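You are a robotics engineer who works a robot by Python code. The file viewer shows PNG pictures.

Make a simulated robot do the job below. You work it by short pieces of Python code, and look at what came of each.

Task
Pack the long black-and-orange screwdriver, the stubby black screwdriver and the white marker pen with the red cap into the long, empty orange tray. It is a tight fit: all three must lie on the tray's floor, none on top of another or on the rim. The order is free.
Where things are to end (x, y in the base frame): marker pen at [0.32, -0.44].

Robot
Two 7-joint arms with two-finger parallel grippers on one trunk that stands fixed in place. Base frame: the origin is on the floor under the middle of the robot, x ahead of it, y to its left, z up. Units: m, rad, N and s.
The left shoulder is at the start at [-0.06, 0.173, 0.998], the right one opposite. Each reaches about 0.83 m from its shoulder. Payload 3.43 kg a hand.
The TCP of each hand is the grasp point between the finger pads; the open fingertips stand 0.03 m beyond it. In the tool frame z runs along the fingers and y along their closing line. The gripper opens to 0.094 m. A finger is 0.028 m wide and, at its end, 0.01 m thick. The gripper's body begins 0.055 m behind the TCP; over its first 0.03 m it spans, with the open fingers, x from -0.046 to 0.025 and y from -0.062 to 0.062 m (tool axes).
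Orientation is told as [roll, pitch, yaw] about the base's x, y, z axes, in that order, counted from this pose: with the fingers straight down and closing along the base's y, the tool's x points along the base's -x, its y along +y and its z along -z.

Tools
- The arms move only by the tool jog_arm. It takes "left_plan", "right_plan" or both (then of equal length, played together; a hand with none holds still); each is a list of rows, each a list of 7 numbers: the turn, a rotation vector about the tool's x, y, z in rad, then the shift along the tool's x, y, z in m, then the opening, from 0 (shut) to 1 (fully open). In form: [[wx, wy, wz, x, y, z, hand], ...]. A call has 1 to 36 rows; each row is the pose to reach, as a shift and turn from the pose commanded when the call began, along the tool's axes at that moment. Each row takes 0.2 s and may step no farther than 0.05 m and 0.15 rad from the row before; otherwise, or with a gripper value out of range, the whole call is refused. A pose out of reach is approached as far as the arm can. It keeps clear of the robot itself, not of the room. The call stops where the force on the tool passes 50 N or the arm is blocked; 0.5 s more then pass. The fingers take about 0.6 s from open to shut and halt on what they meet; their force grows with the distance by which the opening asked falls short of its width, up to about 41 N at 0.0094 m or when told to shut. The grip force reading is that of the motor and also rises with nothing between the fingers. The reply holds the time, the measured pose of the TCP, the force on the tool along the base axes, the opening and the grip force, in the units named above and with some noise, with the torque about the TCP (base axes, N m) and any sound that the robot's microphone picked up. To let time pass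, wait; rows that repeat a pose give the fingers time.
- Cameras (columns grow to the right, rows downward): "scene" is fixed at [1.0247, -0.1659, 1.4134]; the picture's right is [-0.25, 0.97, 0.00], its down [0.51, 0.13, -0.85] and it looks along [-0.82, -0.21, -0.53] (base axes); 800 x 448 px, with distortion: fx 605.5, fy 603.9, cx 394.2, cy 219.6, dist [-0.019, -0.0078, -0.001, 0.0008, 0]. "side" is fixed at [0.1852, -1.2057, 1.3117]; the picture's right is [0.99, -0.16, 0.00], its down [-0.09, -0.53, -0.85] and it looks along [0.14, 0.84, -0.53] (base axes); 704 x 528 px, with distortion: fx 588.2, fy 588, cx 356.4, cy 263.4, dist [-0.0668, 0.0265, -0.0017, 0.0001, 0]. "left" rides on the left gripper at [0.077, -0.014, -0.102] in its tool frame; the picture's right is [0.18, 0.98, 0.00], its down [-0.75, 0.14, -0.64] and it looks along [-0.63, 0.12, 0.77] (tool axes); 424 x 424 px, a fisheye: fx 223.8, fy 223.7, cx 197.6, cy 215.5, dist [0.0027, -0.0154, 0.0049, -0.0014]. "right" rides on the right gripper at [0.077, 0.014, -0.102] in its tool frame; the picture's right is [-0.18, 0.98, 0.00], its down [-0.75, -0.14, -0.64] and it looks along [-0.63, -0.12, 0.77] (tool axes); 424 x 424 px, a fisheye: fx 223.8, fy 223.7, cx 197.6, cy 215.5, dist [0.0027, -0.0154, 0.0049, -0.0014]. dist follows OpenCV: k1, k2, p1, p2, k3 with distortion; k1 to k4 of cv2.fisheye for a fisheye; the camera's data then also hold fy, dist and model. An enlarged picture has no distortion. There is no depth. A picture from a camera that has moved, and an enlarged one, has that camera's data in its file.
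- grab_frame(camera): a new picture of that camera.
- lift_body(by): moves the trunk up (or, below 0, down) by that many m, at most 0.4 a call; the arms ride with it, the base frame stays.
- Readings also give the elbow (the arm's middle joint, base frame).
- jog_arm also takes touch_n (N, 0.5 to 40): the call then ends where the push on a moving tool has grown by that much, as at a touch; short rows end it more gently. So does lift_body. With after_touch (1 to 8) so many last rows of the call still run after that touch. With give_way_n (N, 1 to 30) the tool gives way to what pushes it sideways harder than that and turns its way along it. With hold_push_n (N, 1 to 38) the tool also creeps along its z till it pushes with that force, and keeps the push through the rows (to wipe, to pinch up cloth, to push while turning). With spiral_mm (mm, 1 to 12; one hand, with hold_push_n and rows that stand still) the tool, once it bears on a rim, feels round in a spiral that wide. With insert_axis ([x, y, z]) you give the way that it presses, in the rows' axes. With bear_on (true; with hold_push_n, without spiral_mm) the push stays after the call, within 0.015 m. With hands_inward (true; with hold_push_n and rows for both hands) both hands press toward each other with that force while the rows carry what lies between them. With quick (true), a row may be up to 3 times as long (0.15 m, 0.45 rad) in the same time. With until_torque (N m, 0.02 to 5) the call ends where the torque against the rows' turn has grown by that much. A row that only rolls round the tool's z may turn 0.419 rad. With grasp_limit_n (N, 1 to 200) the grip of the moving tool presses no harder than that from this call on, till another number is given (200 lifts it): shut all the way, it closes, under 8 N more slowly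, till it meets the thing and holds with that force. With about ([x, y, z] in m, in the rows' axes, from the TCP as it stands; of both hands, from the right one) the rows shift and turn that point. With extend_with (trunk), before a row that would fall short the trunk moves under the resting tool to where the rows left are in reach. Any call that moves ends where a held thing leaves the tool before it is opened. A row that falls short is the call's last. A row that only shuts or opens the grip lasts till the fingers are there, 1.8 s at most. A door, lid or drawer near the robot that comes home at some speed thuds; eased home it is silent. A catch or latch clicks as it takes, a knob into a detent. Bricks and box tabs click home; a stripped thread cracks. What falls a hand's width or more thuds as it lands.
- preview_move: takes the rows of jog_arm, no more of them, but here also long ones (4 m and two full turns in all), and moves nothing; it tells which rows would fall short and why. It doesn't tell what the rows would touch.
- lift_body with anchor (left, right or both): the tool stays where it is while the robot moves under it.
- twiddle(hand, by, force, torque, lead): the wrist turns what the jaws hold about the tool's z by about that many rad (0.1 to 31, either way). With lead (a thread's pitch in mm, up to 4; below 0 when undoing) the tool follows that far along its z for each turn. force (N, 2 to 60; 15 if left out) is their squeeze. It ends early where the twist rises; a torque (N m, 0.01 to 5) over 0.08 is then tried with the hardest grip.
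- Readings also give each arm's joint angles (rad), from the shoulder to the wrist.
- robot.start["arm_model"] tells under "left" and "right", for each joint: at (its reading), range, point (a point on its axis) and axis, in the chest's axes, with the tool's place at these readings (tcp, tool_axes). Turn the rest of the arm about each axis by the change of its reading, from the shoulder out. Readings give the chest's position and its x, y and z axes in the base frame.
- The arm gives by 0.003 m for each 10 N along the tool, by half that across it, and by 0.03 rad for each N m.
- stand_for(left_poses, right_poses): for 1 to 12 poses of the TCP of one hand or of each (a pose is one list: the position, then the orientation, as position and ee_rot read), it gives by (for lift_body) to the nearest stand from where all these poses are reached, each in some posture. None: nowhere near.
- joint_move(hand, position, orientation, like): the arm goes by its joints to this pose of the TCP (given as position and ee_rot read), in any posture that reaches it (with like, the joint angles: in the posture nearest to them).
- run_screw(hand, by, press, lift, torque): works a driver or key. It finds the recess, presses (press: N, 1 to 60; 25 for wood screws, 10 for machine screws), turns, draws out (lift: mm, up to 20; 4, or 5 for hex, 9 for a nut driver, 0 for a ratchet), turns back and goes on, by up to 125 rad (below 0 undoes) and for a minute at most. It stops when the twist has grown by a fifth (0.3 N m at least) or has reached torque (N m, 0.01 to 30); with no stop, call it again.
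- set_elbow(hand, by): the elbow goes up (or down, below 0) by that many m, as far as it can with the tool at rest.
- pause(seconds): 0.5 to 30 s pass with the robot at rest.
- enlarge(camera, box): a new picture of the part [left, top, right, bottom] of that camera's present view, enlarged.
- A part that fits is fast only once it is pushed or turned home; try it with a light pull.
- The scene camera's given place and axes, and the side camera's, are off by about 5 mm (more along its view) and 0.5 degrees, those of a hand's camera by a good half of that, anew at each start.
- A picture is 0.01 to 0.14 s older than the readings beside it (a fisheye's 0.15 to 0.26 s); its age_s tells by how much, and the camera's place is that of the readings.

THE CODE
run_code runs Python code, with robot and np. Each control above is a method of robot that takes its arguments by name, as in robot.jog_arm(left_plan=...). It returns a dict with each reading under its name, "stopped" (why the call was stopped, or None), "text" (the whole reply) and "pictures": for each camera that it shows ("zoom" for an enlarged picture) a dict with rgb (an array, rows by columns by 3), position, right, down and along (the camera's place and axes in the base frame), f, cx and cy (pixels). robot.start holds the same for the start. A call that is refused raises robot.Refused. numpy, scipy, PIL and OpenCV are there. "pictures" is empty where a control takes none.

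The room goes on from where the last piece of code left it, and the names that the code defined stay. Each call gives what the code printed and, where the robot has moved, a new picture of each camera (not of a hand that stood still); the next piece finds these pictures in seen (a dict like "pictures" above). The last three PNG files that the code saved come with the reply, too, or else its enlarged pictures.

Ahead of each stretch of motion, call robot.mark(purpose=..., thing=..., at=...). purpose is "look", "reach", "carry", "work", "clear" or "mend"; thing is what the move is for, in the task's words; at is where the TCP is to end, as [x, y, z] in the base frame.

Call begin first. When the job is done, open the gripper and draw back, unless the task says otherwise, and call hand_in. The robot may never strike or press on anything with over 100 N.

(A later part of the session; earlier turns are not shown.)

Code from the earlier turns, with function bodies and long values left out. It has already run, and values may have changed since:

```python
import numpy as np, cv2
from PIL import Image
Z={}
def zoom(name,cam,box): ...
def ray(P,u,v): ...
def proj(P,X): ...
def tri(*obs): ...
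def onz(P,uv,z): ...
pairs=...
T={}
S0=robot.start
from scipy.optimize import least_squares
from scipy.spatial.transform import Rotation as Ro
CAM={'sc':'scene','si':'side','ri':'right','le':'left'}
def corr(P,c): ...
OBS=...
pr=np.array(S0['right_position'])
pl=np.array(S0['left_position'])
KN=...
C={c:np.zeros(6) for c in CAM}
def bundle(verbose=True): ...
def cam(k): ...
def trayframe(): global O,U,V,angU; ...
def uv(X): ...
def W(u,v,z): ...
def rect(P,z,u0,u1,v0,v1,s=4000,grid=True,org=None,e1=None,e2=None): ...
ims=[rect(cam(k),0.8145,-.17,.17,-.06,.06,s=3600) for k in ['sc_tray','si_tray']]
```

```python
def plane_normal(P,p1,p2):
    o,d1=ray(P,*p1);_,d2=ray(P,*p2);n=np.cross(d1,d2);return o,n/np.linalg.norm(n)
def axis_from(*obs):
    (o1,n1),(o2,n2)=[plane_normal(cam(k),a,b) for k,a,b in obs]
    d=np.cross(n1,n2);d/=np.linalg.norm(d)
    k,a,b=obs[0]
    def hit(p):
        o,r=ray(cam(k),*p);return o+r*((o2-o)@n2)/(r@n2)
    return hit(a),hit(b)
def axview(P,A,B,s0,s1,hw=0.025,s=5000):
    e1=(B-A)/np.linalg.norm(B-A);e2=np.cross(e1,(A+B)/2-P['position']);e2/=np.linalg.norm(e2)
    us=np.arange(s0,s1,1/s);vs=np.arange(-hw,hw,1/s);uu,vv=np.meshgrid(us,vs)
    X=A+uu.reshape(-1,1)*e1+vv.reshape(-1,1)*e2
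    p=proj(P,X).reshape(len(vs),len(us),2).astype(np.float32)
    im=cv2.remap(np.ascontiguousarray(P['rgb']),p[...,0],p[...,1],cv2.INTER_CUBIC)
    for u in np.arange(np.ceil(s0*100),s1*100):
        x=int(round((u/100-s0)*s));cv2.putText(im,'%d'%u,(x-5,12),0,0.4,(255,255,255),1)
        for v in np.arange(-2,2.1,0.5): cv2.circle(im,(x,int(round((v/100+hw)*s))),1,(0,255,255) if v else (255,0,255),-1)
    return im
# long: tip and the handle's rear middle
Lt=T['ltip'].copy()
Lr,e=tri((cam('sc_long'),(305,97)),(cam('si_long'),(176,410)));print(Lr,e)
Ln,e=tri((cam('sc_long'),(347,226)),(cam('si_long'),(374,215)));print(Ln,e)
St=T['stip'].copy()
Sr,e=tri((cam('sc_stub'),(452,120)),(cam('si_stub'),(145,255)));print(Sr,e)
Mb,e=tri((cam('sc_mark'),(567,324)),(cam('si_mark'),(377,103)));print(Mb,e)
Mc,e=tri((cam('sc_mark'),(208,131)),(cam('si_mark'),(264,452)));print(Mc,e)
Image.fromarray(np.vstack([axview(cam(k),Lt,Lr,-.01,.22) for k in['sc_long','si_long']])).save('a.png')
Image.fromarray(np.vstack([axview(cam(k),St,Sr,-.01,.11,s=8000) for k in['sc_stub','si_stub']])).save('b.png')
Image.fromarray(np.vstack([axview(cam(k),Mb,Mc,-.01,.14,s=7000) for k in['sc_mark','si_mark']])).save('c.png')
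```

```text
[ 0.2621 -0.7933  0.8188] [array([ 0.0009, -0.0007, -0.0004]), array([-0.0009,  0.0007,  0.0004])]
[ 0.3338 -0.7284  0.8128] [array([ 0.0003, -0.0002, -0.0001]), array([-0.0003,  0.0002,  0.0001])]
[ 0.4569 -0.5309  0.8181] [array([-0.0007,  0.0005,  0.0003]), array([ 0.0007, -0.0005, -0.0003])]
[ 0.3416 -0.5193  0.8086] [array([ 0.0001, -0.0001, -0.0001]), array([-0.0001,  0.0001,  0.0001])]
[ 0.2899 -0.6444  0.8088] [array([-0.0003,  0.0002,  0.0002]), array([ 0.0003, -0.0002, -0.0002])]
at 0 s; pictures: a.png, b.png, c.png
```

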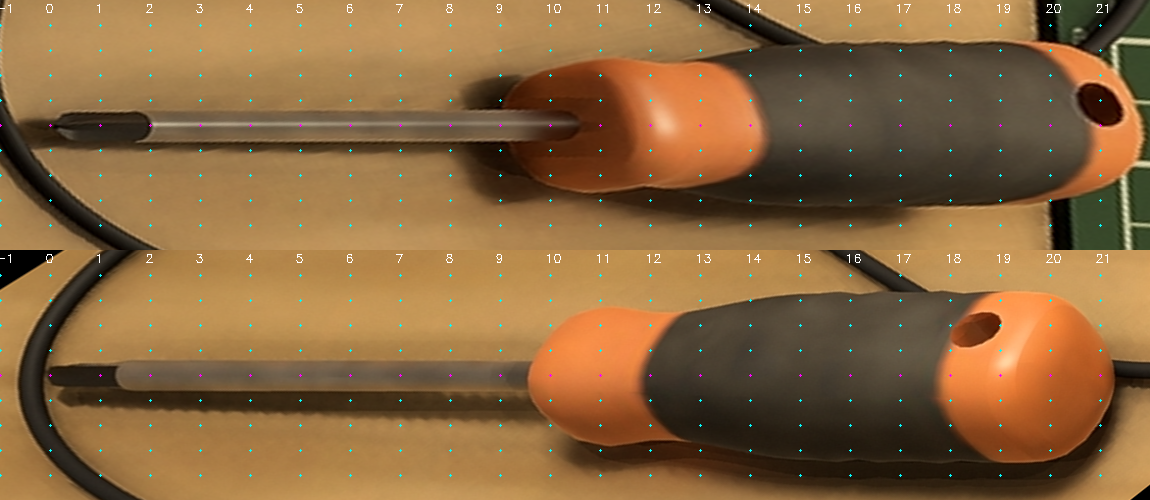

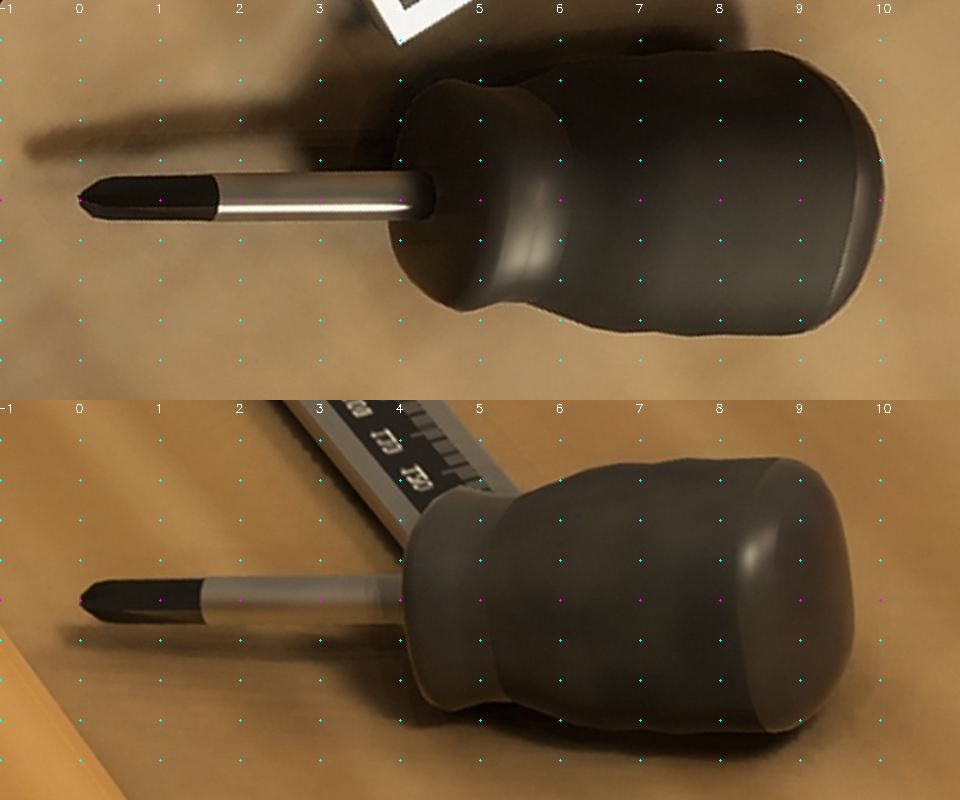

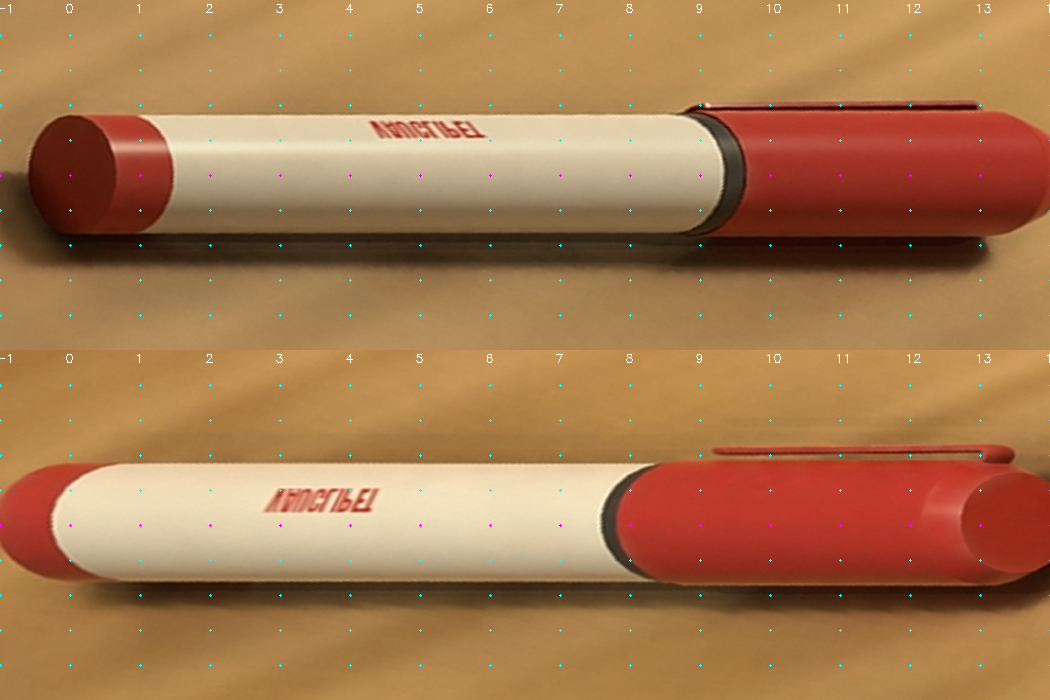

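```python
def unit(v): return v/np.linalg.norm(v)
dS=unit(Sr-St);dL=unit(Lr-Lt);dM=unit(Mc-Mb)
yawS=np.arctan2(-dS[1],-dS[0]);yawL=np.arctan2(-dL[1],-dL[0]);yawM=np.arctan2(-dM[1],-dM[0])
print(np.degrees([yawS,yawL,yawM]))
gS=St+dS*0.074;gL=Lt+dL*0.158;gM=Mb+dM*0.068
print(gS,gL,gM)
def pose(p,z,yaw): return [float(p[0]),float(p[1]),z,0,0,float(yaw)]
poses={'gS':pose(gS,.84,yawS),'pS':pose(W(-.11,.011,0),.843,angU),'gM':pose(gM,.833,yawM),'pM':pose(W(.04,.021,0),.836,angU),'gL':pose(gL,.842,yawL),'pL':pose(W(.07,-.023,0),.846,angU-np.pi),'pL2':pose(W(.07,-.023,0),.846,angU),'gL2':pose(gL,.842,yawL-np.pi)}
for k,p in poses.items():
    r=robot.stand_for(right_poses=[p]);print(k,np.round(p,3),r['text'])
r=robot.stand_for(right_poses=[poses[k] for k in ['gS','pS','gM','pM','gL','pL']]);print(r)
```

```text
[-6.7069 42.4713 67.5465]
[ 0.4737 -0.5328  0.8162] [ 0.2912 -0.7666  0.8161] [ 0.3156 -0.5821  0.8087]
gS [ 0.474 -0.533  0.84   0.     0.    -0.117] by: None
pS [ 0.207 -0.539  0.843  0.     0.     0.815] by: 0.0
gM [ 0.316 -0.582  0.833  0.     0.     1.179] by: 0.0
pM [ 0.317 -0.437  0.836  0.     0.     0.815] by: 0.0
gL [ 0.291 -0.767  0.842  0.     0.     0.741] by: None
pL [ 0.306 -0.385  0.846  0.     0.    -2.327] by: 0.0
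pL2 [ 0.306 -0.385  0.846  0.     0.     0.815] by: 0.0
gL2 [ 0.291 -0.767  0.842  0.     0.    -2.4  ] by: None
{'stopped': None, 'text': 'by: None', 'by': None, 'pictures': {}}
at 0 s; pictures: scene, side
```

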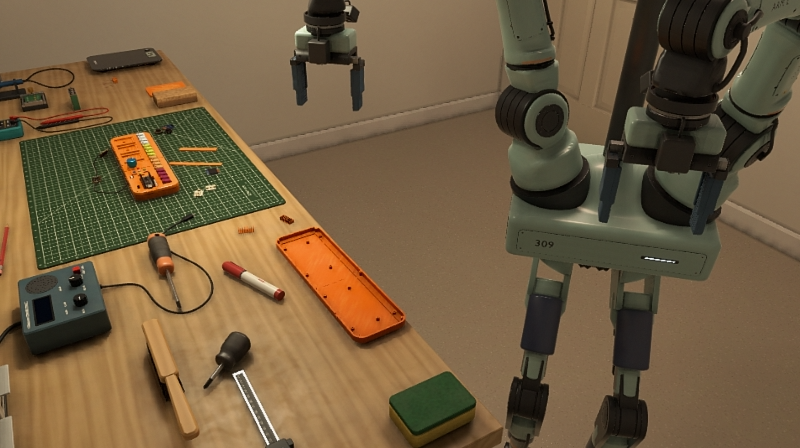

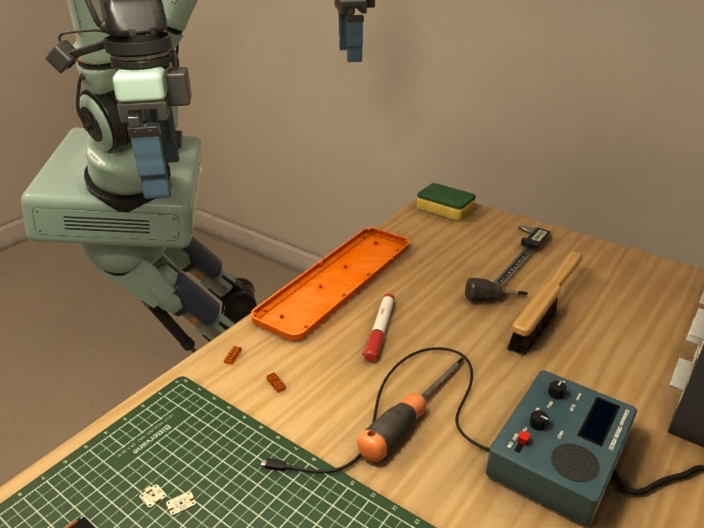

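```python
R0=np.diag([-1.,1,-1])
def Rof(rpy): return Ro.from_euler('xyz',rpy).as_matrix()@R0
def rpy(R): return Ro.from_matrix(R@R0.T).as_euler('xyz')
def RR(yaw,pitch=0,roll=0): # lean in the yawed frame, degrees
    return Rof([np.radians(roll),np.radians(pitch),yaw])
def P6(p,R): return [float(a) for a in list(p)+list(rpy(R))]
for pit in [-6,-8,-10,-12,-15]:
    R=RR(yawS,pit);p=gS-R[:,2]*0.023
    print('S',pit,R[:,2],[robot.stand_for(right_poses=[P6(p+[0,0,h],R)])['by'] for h in(0,.05)])
for pit in [0,-4,4,8]:
  for rol in [-14,-16,-18,-20,-22,-25]:
    R=RR(yawL,pit,rol);p=gL-R[:,2]*0.026
    print('L',pit,rol,R[:,2],[robot.stand_for(right_poses=[P6(p+[0,0,h],R)])['by'] for h in(0,.05)])
```

```text
S -6 [ 0.1038 -0.0122 -0.9945] [None, None]
S -8 [ 0.1382 -0.0163 -0.9903] [None, None]
S -10 [ 0.1725 -0.0203 -0.9848] [None, None]
S -12 [ 0.2065 -0.0243 -0.9781] [None, None]
S -15 [ 0.257  -0.0302 -0.9659] [0.0, None]
L 0 -14 [ 0.1634 -0.1784 -0.9703] [None, None]
L 0 -16 [ 0.1861 -0.2033 -0.9613] [None, None]
L 0 -18 [ 0.2087 -0.2279 -0.9511] [None, None]
L 0 -20 [ 0.2309 -0.2523 -0.9397] [None, None]
L 0 -22 [ 0.2529 -0.2763 -0.9272] [None, None]
L 0 -25 [ 0.2854 -0.3117 -0.9063] [None, None]
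L -4 -14 [ 0.2133 -0.1327 -0.9679] [None, None]
L -4 -16 [ 0.2356 -0.158  -0.9589] [None, None]
L -4 -18 [ 0.2576 -0.1831 -0.9487] [None, None]
L -4 -20 [ 0.2793 -0.208  -0.9374] [None, None]
L -4 -22 [ 0.3006 -0.2326 -0.9249] [None, None]
L -4 -25 [ 0.332  -0.269  -0.9041] [None, None]
L 4 -14 [ 0.1134 -0.2241 -0.9679] [None, None]
L 4 -16 [ 0.1367 -0.2486 -0.9589] [None, None]
L 4 -18 [ 0.1597 -0.2727 -0.9487] [None, None]
L 4 -20 [ 0.1826 -0.2965 -0.9374] [None, None]
L 4 -22 [ 0.2052 -0.32   -0.9249] [None, None]
L 4 -25 [ 0.2387 -0.3544 -0.9041] [0.0, None]
L 8 -14 [ 0.0637 -0.2696 -0.9609] [None, None]
L 8 -16 [ 0.0874 -0.2936 -0.9519] [None, None]
L 8 -18 [ 0.111  -0.3173 -0.9418] [None, None]
L 8 -20 [ 0.1345 -0.3406 -0.9305] [None, None]
L 8 -22 [ 0.1578 -0.3634 -0.9182] [None, None]
L 8 -25 [ 0.1923 -0.3969 -0.8975] [0.0, 0.0]
at 0 s; pictures: scene, side
```

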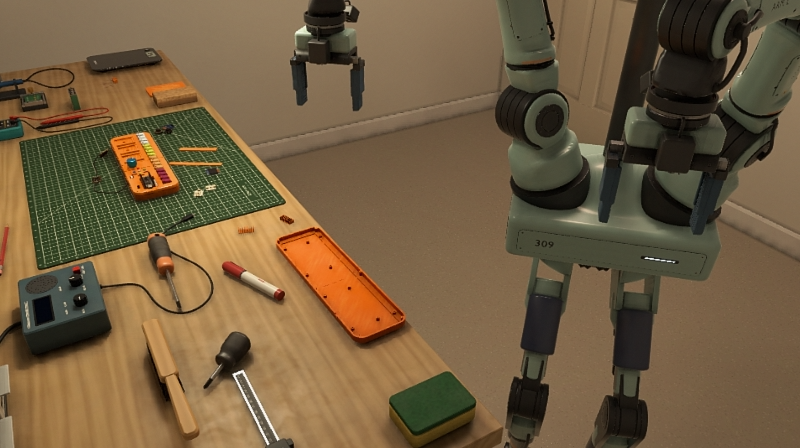

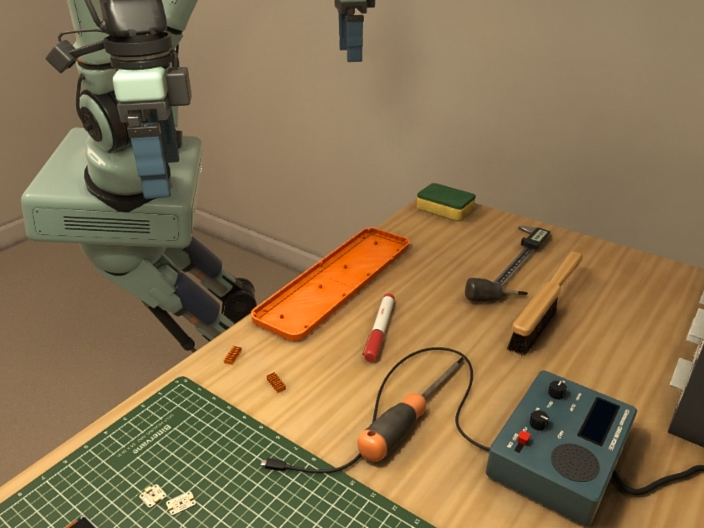

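```python
AM=S0['arm_model']['right']
def FK(q,st=None):
    st=st or LAST
    Rm=np.eye(3);t=np.zeros(3);pts=[]
    for i in range(7):
        a=np.array(AM['axis'][i]);p=np.array(AM['point'][i]);Ri=Ro.from_rotvec(unit(a)*(q[i]-AM['at'][i])).as_matrix()
        pts.append(Rm@p+t)
        t=Rm@(p-Ri@p)+t;Rm=Rm@Ri
    Cx=np.array(st['chest axes']).T;c=np.array(st['chest position'])
    return Cx@(Rm@np.array(AM['tcp'])+t)+c,Cx@Rm@np.array(AM['tool_axes']).T,[Cx@p+c for p in pts]
LAST=S0
p,R,pts=FK(S0['right_joint angles']);print(p,rpy(R),np.array(pts))
q=np.array(AM['at'])
for e in [0.035,0.1,0.2,0.3,0.4,0.5,0.6]:
    q[3]=e;p,R,pts=FK(q);print(e,np.linalg.norm(pts[5]-pts[1]))
print(np.linalg.norm(p-pts[5]))
CP=np.array(S0['right_position'],float);CR=Rof(S0['right_ee_rot'])
def torows(wps,p0=None,Rc=None):
    p0=CP if p0 is None else p0;Rc=CR if Rc is None else Rc
    return [[float(a) for a in list(Ro.from_matrix(Rc.T@R).as_rotvec())+list(Rc.T@(np.array(p)-p0))+[g]] for p,R,g in wps]
sh=pts[1]
for pit in [-8,-10,-12,-15]:
    R=RR(yawS,pit);p=gS-R[:,2]*0.023
    print('S',pit,np.linalg.norm(p-R[:,2]*.205-sh),robot.preview_move(right_plan=torows([(p,R,.6)]))['text'])
for pit,rol in [(0,-18),(0,-20),(0,-22),(0,-25),(6,-20),(6,-22),(6,-24)]:
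    R=RR(yawL,pit,rol);p=gL-R[:,2]*0.026
    print('L',pit,rol,np.linalg.norm(p-R[:,2]*.205-sh),robot.preview_move(right_plan=torows([(p,R,.6)]))['text'])
```

```text
[ 0.0575 -0.5265  1.0515] [ 0.0001  0.001  -0.0004] [[-0.0814 -0.1195  0.8509]
 [-0.0595 -0.1737  0.9978]
 [-0.0621 -0.1881  1.0934]
 [-0.0545 -0.2542  1.312 ]
 [-0.0177 -0.3487  1.3171]
 [ 0.0577 -0.5265  1.2566]
 [ 0.0577 -0.5265  1.1866]]
0.035 0.6211909498045278
0.1 0.6228175608678135
0.2 0.6240372390934931
0.3 0.6236996032781998
0.4 0.6218054999584112
0.5 0.6183596841955441
0.6 0.6133708083525827
0.2050359387092753
S -8 0.6164678336769728 every row is in reach
S -10 0.6095076006226415 every row is in reach
S -12 0.6025951730465837 every row is in reach
S -15 0.5923386282616485 every row is in reach
L 0 -18 0.6203810561992036 every row is in reach
L 0 -20 0.6128189054168127 every row is in reach
L 0 -22 0.6053488851313283 every row is in reach
L 0 -25 0.5943445235164886 every row is in reach
L 6 -20 0.6079084707084845 every row is in reach
L 6 -22 0.6004438059554351 every row is in reach
L 6 -24 0.5930910705416977 every row is in reach
at 0 s; pictures: scene, side
```

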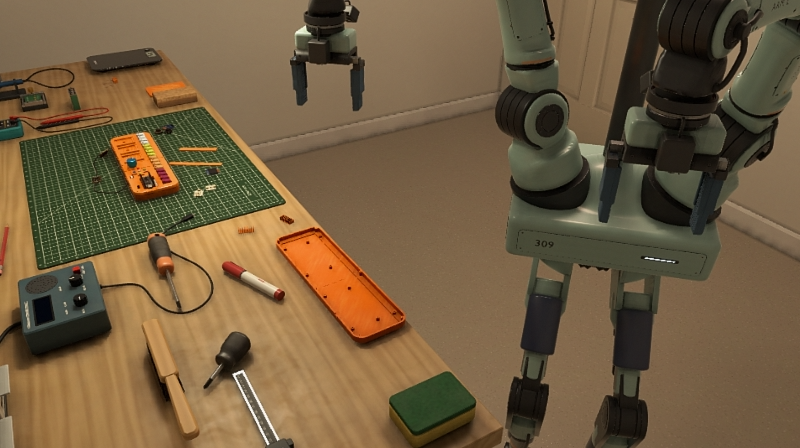

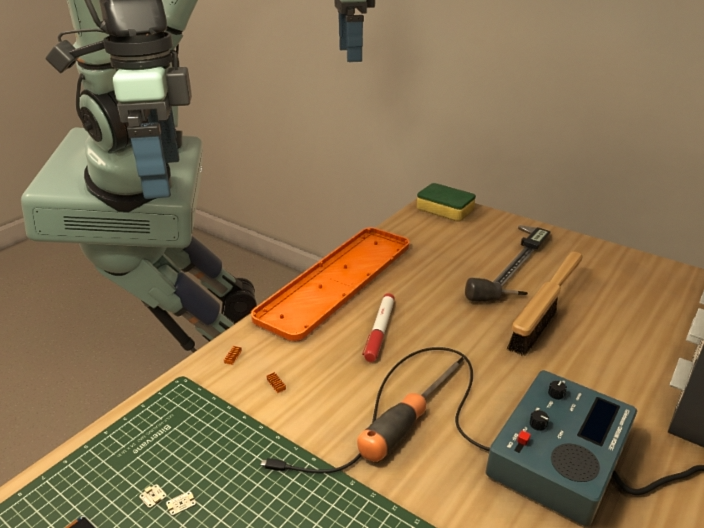

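```python
def seq(sign):
    w=[]
    RS=RR(yawS,-12);p=gS-RS[:,2]*.023
    w+=[(p-RS[:,2]*.05,RS,.6),(p,RS,.6),(p-RS[:,2]*.05,RS,.6)]
    R=RR(angU,-12);p=W(-.112,.011,.8195)-R[:,2]*.023
    w+=[(p+[0,0,.04],R,.6),(p,R,.6),(p+[0,0,.05],R,.6)]
    R=RR(yawL,4,-20);p=gL-R[:,2]*.026
    w+=[(p-R[:,2]*.05,R,.6),(p,R,.6),(p-R[:,2]*.06,R,.6)]
    a=p-R[:,2]*.06
    yf=angU+sign*np.pi;Rf=RR(yf,4,-20);b=W(.074,-.024,.8195)-Rf[:,2]*.026
    for t in np.linspace(0,1,7)[1:]:
        w.append((a+(b+[0,0,.05]-a)*t,RR(yawL+(yf-yawL)*t,4,-20),.6))
    w+=[(b,Rf,.6),(b+[0,0,.06],Rf,.6)]
    R=RR(yawM+sign*np.pi);w+=[(gM+[0,0,.08],R,.4),(gM+[0,0,.024],R,.4),(gM+[0,0,.07],R,.4)]
    R=RR(yf);w+=[(W(.04,.021,.88),R,.4),(W(.04,.021,.836),R,.4)]
    return w
for s in (1,-1):
    try: print(s,robot.preview_move(right_plan=torows(seq(s)))['text'])
    except robot.Refused as e: print(s,e)
```

```text
1 every row is in reach
-1 every row is in reach
at 0 s; pictures: scene, side
```

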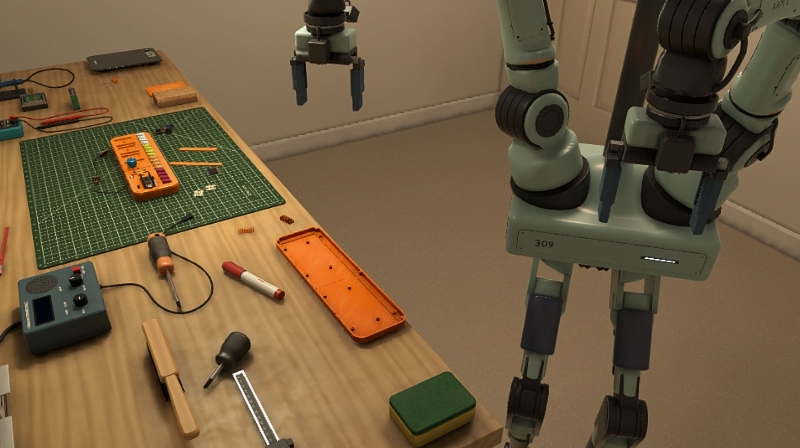

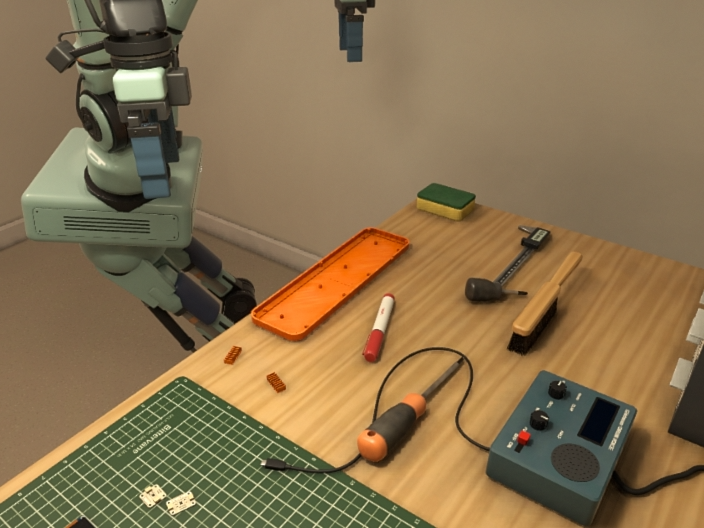

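```python
from scipy.interpolate import PchipInterpolator
CG=1.0
def path(wps,vmax=0.042,wmax=0.125,n=None,e0=True,e1=True):
    """wps: (pos,[roll,pitch,yaw] unwrapped,grip); starts at the commanded pose"""
    P=np.array([np.r_[CP,CE,CG]]+[np.r_[p,e,g] for p,e,g in wps])
    d=np.maximum(np.linalg.norm(np.diff(P[:,:3],axis=0),axis=1)/vmax,np.linalg.norm(np.diff(P[:,3:6],axis=0),axis=1)/wmax)+1e-6
    s=np.r_[0,np.cumsum(d)];F=PchipInterpolator(s,P)
    ss=np.linspace(0,s[-1],400);Q=F(ss)
    dd=np.maximum(np.linalg.norm(np.diff(Q[:,:3],axis=0),axis=1)/vmax,np.linalg.norm(np.diff(Q[:,3:6],axis=0),axis=1)/wmax)+1e-9
    L=np.r_[0,np.cumsum(dd)]
    for m in range(n or 2,60):
        w=np.ones(m)
        for i,f in enumerate([.3,.7]):
            if e0 and i<m: w[i]=min(w[i],f)
        for i,f in enumerate([.2,.5,.8]):
            if e1 and i<m: w[-1-i]=min(w[-1-i],f)
        if w.sum()>=L[-1]: break
    t=np.interp(np.cumsum(w)/w.sum()*L[-1],L,ss)
    return [(q[:3],q[3:6],float(np.clip(q[6],0,1))) for q in F(t)]
CE=np.array(S0['right_ee_rot'],float)
def show(r):
    print('stopped',r['stopped']);
    print(' pos',r['right_position'],'rot',np.degrees(r['right_ee_rot']),'F',r['right_ft_force'],'w',r['right_gripper_width'],'gf',r['right_grasp_force'])
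    print(' q',r['right_joint angles'],'elbow',r['right_elbow'],'chest',r['chest position'],'t',r['clock'])
    print(' cmd-meas',CP-np.array(r['right_position']),np.degrees(Ro.from_matrix(CR@Rof(r['right_ee_rot']).T).as_rotvec()))
    for l in r['text'].split('\n'):
        if 'sound' in l or 'heard' in l or 'short' in l: print(l)
def go(steps,**kw):
    global CP,CR,CE,CG,LAST
    rows=torows([(p,Rof(e),g) for p,e,g in steps])
    r=robot.jog_arm(right_plan=rows,**kw);LAST=r
    p,e,g=steps[-1];CG=g
    if r['stopped'] is None: CP=np.array(p,float);CE=np.array(e,float)
    else:
        CP=np.array(r['right_position'],float);m=np.array(r['right_ee_rot'],float);m[2]+=2*np.pi*np.round((e[2]-m[2])/2/np.pi);CE=m
    CR=Rof(CE);show(r);return r
eS=np.array([0,np.radians(-12),yawS]);RS=Rof(eS)
pS=gS-RS[:,2]*0.025
pre=pS-RS[:,2]*0.055
st=path([(pre+np.array([-0.07,0,0.05]),eS*0.9,0.63),(pre,eS,0.6)])
print(len(st),robot.preview_move(right_plan=torows([(p,Rof(e),g) for p,e,g in st]))['text'])
robot.mark(purpose='reach',thing='stubby black screwdriver',at=[float(a) for a in pS])
r=go(st)
```

```text
13 every row is in reach
stopped None
 pos [0.4576, -0.5319, 0.8942] rot [  0.1146 -11.7456  -6.589 ] F [1.0, 1.2, 0.0] w 0.0572 gf 0.1
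 q [0.522, 0.714, -0.052, 0.785, -0.084, 1.148, -0.485] elbow [0.1685, -0.3638, 1.1317] chest [-0.0892, -0.0003, 1.0022] t 3.1
 cmd-meas [-0.0004  0.001   0.0002] [-0.1408 -0.2397 -0.1415]
at 3 s; pictures: scene, right, side
```

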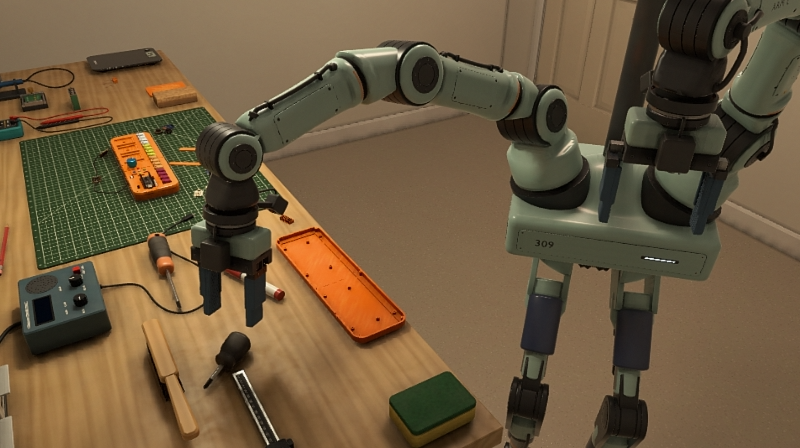

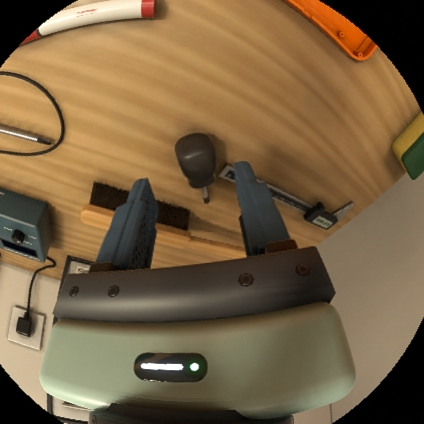

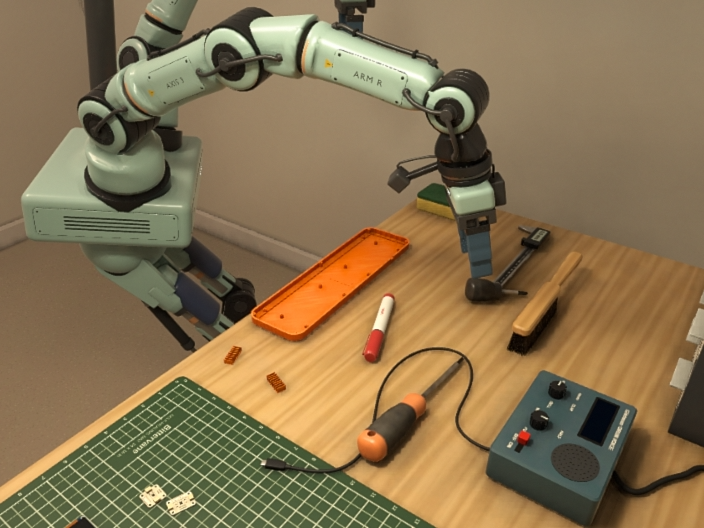

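```python
def meas(): return np.array(LAST['right_position'],float),Rof(LAST['right_ee_rot'])
def tips(p=None,R=None,w=None):
    if p is None: p,R=meas()
    w=LAST['right_gripper_width'] if w is None else w
    return [[p+R@np.array([x,s*y,0.03]) for x,y in [(-.014,w/2),(.014,w/2),(.014,w/2+.0095),(-.014,w/2+.0095),(-.014,w/2)]] for s in(1,-1)]
def draw(k,lines=(),pts=(),sc=1):
    P=cam(k);im=np.ascontiguousarray(P['rgb']).copy()
    if sc!=1: im=cv2.resize(im,None,fx=sc,fy=sc,interpolation=cv2.INTER_CUBIC)
    f=lambda X:((proj(P,np.array(X))+.5)*sc-.5)
    for L in lines: cv2.polylines(im,[np.round(f(L)*16).astype(np.int32)],False,(0,255,255),1,cv2.LINE_AA,4)
    for X in pts: cv2.circle(im,tuple(np.round(f([X])[0]*16).astype(int).tolist()),32,(0,255,0),-1,cv2.LINE_AA,4)
    return im
zoom('ri_s1','right',[130,110,280,260]);zoom('sc_s1','scene',[170,285,300,395]);zoom('si_s1','side',[440,230,540,315])
L=tips()+[[St,Sr]]
Image.fromarray(draw('ri_s1',L,[St,gS],2)).save('a.png');Image.fromarray(draw('sc_s1',L,[St,gS])).save('b.png');Image.fromarray(draw('si_s1',L,[St,gS])).save('c.png')
```

```text
at 3 s; pictures: a.png, b.png, c.png
```

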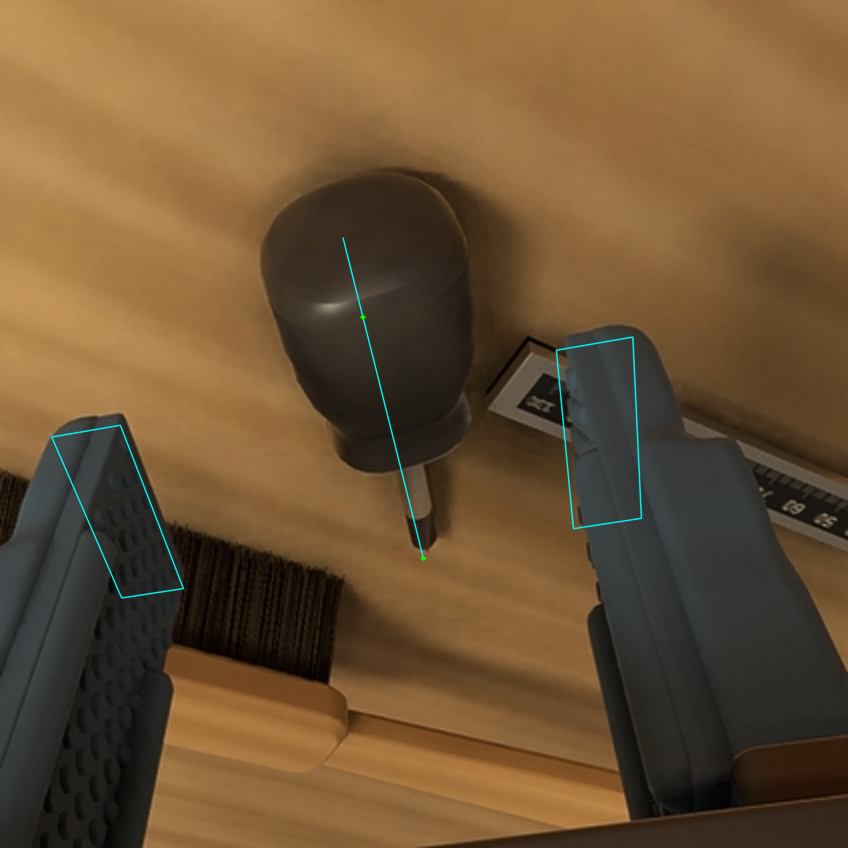

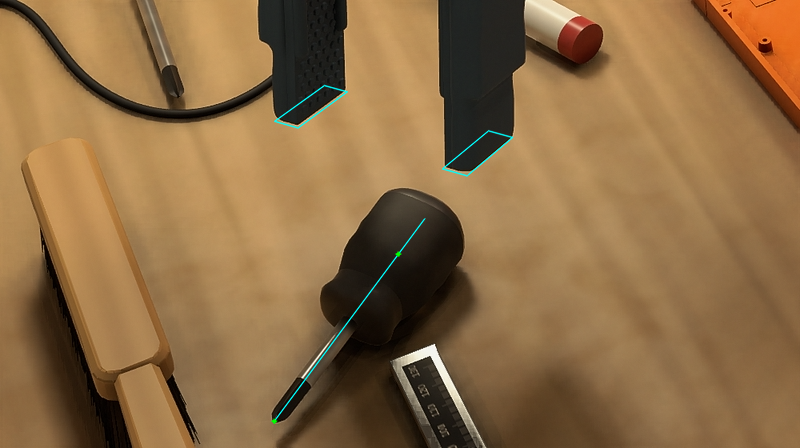

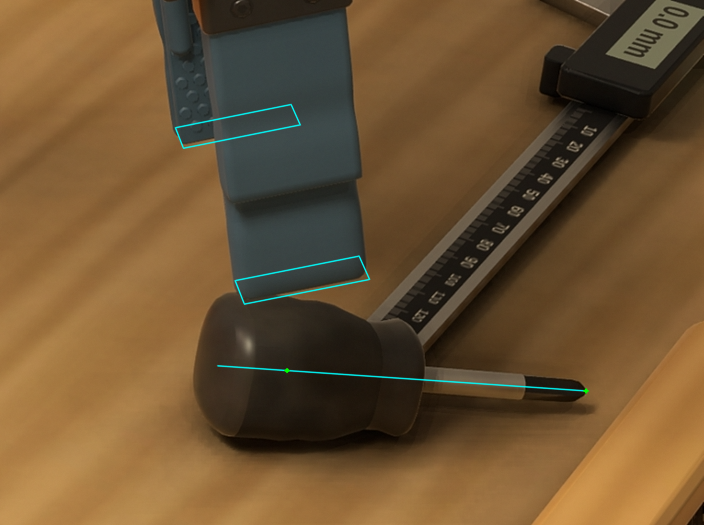

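```python
gS=gS+np.array([0,0.001,0]);pS=gS-RS[:,2]*0.0248
st=path([(pS,eS,0.52)],vmax=0.02)
st+= [(pS,eS,0.0)]
r=go(st)
zoom('ri_s2','right',[120,110,280,270]);zoom('sc_s2','scene',[170,295,300,405]);zoom('si_s2','side',[440,240,540,325])
L=tips()+[[St,Sr]]
Image.fromarray(draw('ri_s2',L,[St,gS],2)).save('a.png');Image.fromarray(draw('sc_s2',L,[St,gS])).save('b.png');Image.fromarray(draw('si_s2',L,[St,gS])).save('c.png')
```

```text
stopped None
 pos [0.4683, -0.5311, 0.8405] rot [  0.1146 -11.7456  -6.589 ] F [0.8, -0.9, -0.5] w 0.0345 gf 40.4
 q [0.534, 0.826, -0.052, 0.744, -0.079, 1.079, -0.487] elbow [0.1821, -0.3641, 1.0981] chest [-0.0892, -0.0003, 1.0022] t 5.5
 cmd-meas [ 0.0003 -0.0001 -0.0001] [-0.1408 -0.2397 -0.1415]
at 6 s; pictures: scene, right, side, a.png, b.png, c.png
```

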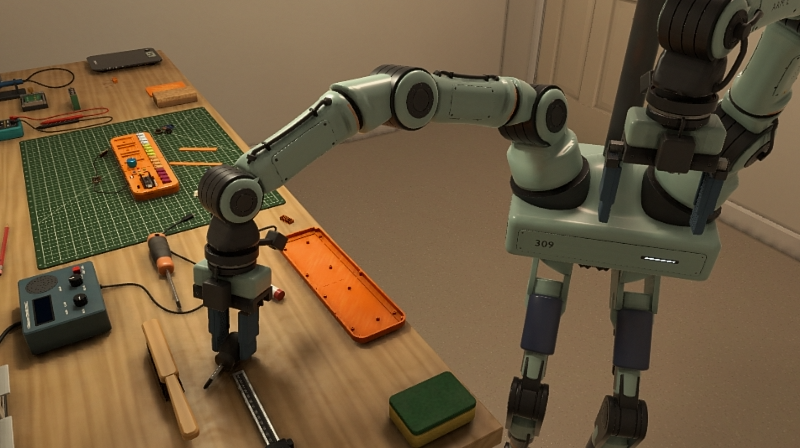

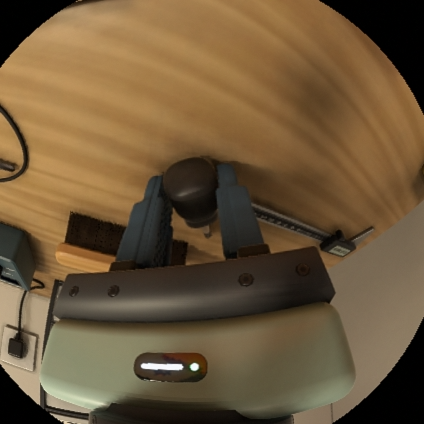

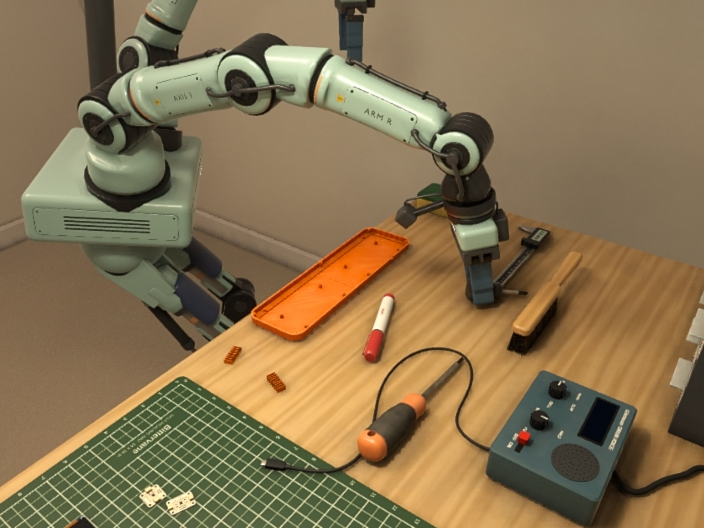

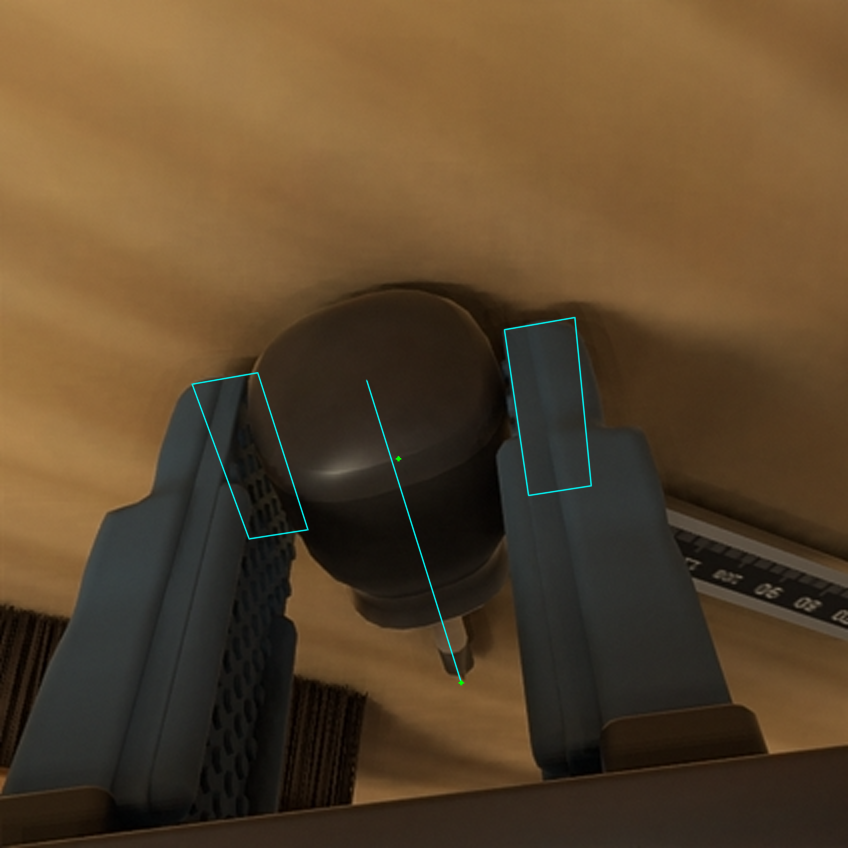

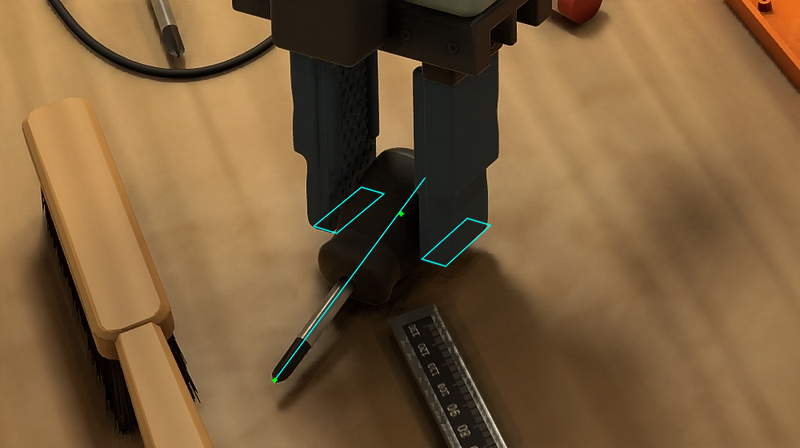

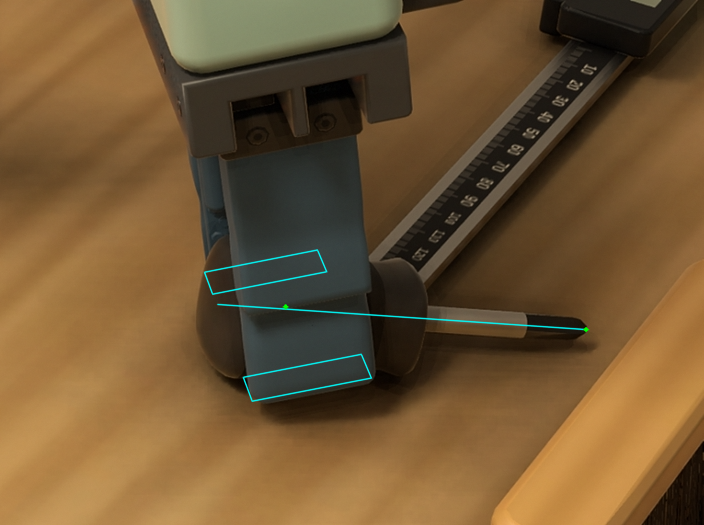

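```python
pm,Rm=meas()
objS={k:Rm.T@(X-pm) for k,X in dict(tip=St,g=gS,rear=Sr+[0,0.0012,0]).items()}
eS2=np.array([0,np.radians(-12),angU+np.radians(2)]);RS2=Rof(eS2)
pS2=W(-0.1105,0.0115,gS[2]+0.0033)-RS2@objS['g']
print({k:uv(pS2+RS2@v) for k,v in objS.items()})
print([uv(x) for t in tips(pS2,RS2,0.039) for x in t[:4]])
robot.mark(purpose='carry',thing='stubby black screwdriver',at=[float(a) for a in pS2])
st=path([(pS+[-0.008,0,0.035],eS,0),(pS+[-0.06,0,0.06],eS+(eS2-eS)*.2,0),(pS2+[0.045,0,0.055],eS+(eS2-eS)*.85,0),(pS2+[0,0,0.02],eS2,0)],vmax=0.036)
print(len(st));r=go(st)
def trayl(z=0.8145): return [[W(u,v,z) for u,v in [(-.152,-.0425),(.152,-.0425),(.152,.0425),(-.152,.0425),(-.152,-.0425)]]]
def held(obj):
    p,R=meas();return {k:p+R@v for k,v in obj.items()}
h=held(objS);posts=[T[k] for k in pairs]
zoom('ri_s3','right',[110,90,300,280]);zoom('sc_s3','scene',[250,185,370,285]);zoom('si_s3','side',[235,255,345,345])
L=tips()+[[h['tip'],h['rear']]]
Image.fromarray(draw('ri_s3',L+trayl(),posts,2)).save('a.png');Image.fromarray(draw('sc_s3',L,posts)).save('b.png');Image.fromarray(draw('si_s3',L,posts)).save('c.png')
```

```text
{'tip': array([-0.0368,  0.0101,  0.8115]), 'g': array([-0.1105,  0.0115,  0.8195]), 'rear': array([-0.1275,  0.0118,  0.8213])}
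[array([-0.0969, -0.0086,  0.8173]), array([-0.1242, -0.0077,  0.8115]), array([-0.1246, -0.0172,  0.8115]), array([-0.0972, -0.0181,  0.8173]), array([-0.0955,  0.0303,  0.8173]), array([-0.1229,  0.0313,  0.8115]), array([-0.1225,  0.0408,  0.8115]), array([-0.0952,  0.0398,  0.8173])]
12
stopped None
 pos [0.2019, -0.5442, 0.8633] rot [ -0.1146 -11.8029  48.5295] F [0.1, 0.1, -1.1] w 0.0345 gf 40.9
 q [1.101, 0.265, 0.127, 1.663, 0.126, 0.906, -1.955] elbow [0.0331, -0.3728, 1.2351] chest [-0.0892, -0.0003, 1.0022] t 8.5
 cmd-meas [ 0.0014 -0.0001  0.0005] [ 0.222  -0.0462  0.1928]
at 8 s; pictures: scene, right, side, a.png, b.png, c.png
```

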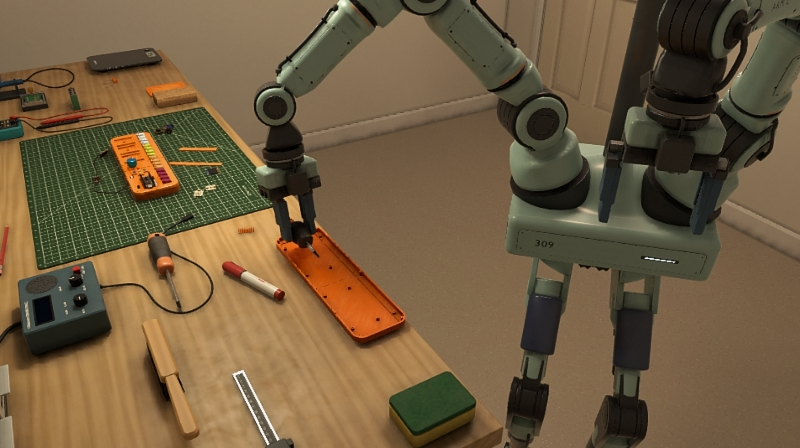

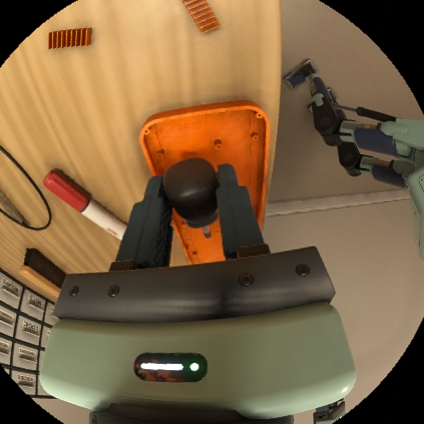

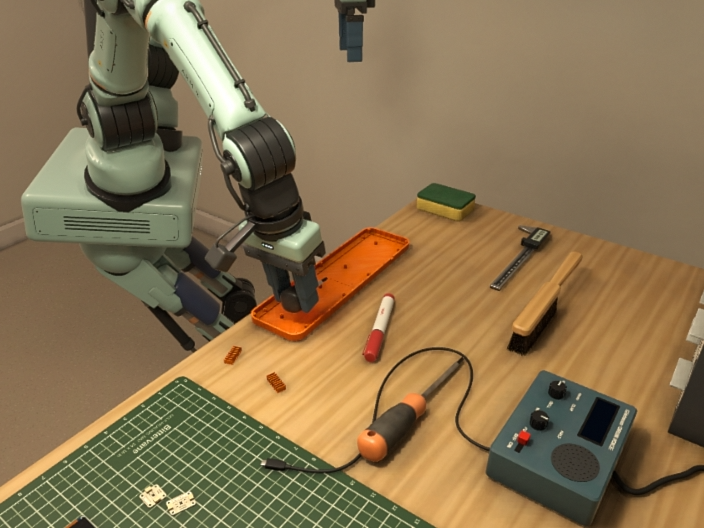

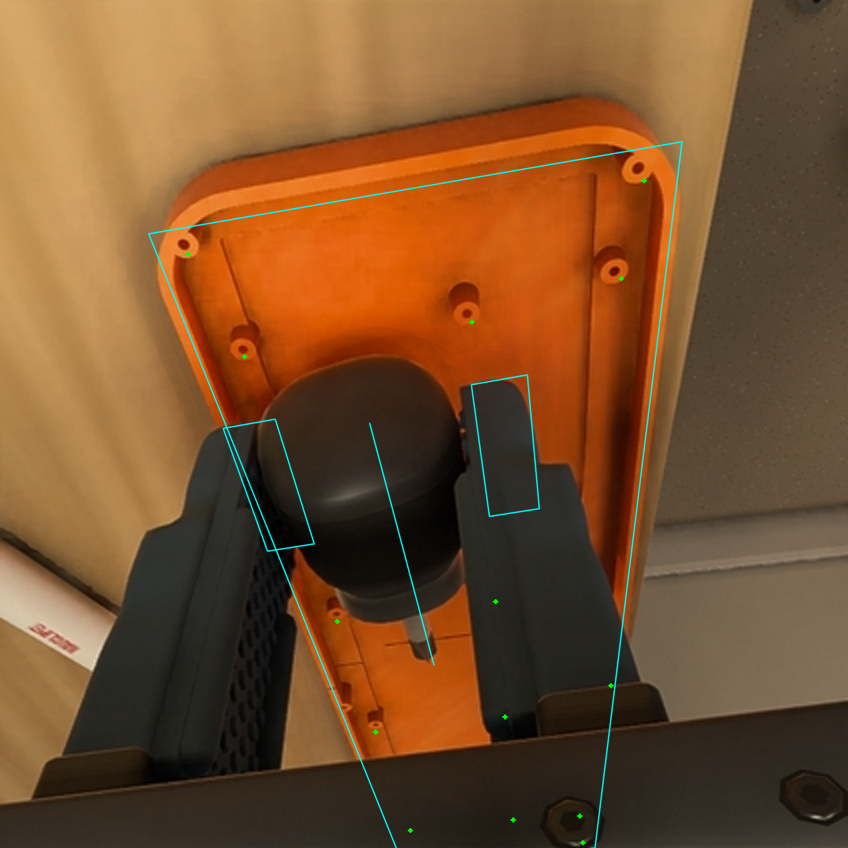

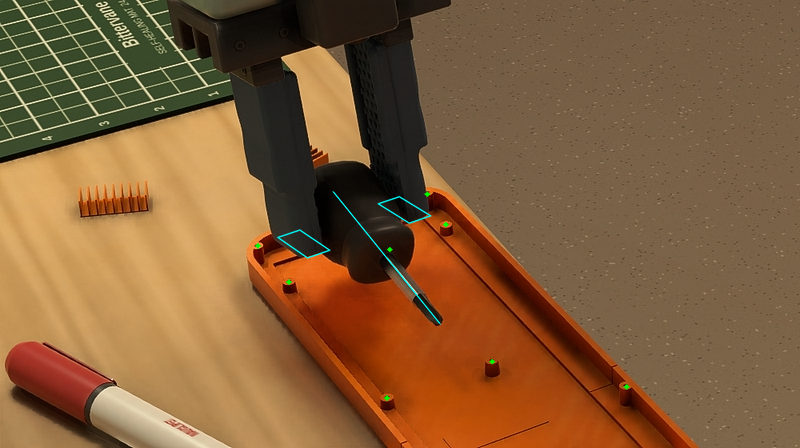

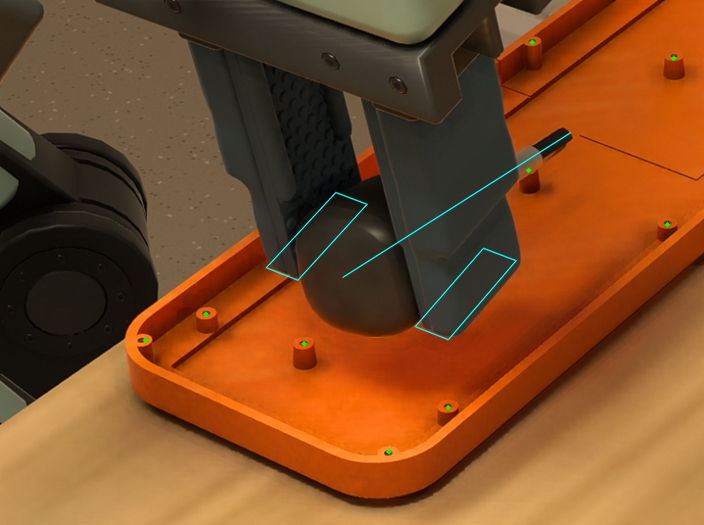

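```python
tgt=pS2-V*0.0004+[0,0,-0.002]
st=[(CP+(tgt-CP)*t,eS2,0) for t in [.2,.4,.58,.72,.82,.9,.95,1]]
r=go(st,touch_n=3)
print('expected z',pS2[2]);h=held(objS);print({k:uv(v) for k,v in h.items()})
zoom('ri_s4','right',[110,90,300,280]);zoom('sc_s4','scene',[250,195,370,285]);zoom('si_s4','side',[235,255,345,345])
Image.fromarray(draw('ri_s4',sc=2)).save('a.png');Image.fromarray(draw('sc_s4',[],posts)).save('b.png');Image.fromarray(draw('si_s4',[],posts)).save('c.png')
```

```text
stopped stopped in row 8 (right hand): the force on the tool changed by as much as was asked; the commanded pose now lies on the row's line, as far along as the tool got
 pos [0.2025, -0.5441, 0.8447] rot [  0.     -11.9748  48.4722] F [-0.2, 1.5, 0.5] w 0.0345 gf 41.4
 q [1.101, 0.3, 0.126, 1.674, 0.127, 0.862, -1.963] elbow [0.0368, -0.3834, 1.2255] chest [-0.0892, -0.0003, 1.0022] t 10.6
 cmd-meas [0. 0. 0.] [0. 0. 0.]
expected z 0.8437751553020987
{'tip': array([-0.0372,  0.0097,  0.8124]), 'g': array([-0.1109,  0.0108,  0.8204]), 'rear': array([-0.1279,  0.0111,  0.8222])}
at 11 s; pictures: scene, right, side, a.png, b.png, c.png
```

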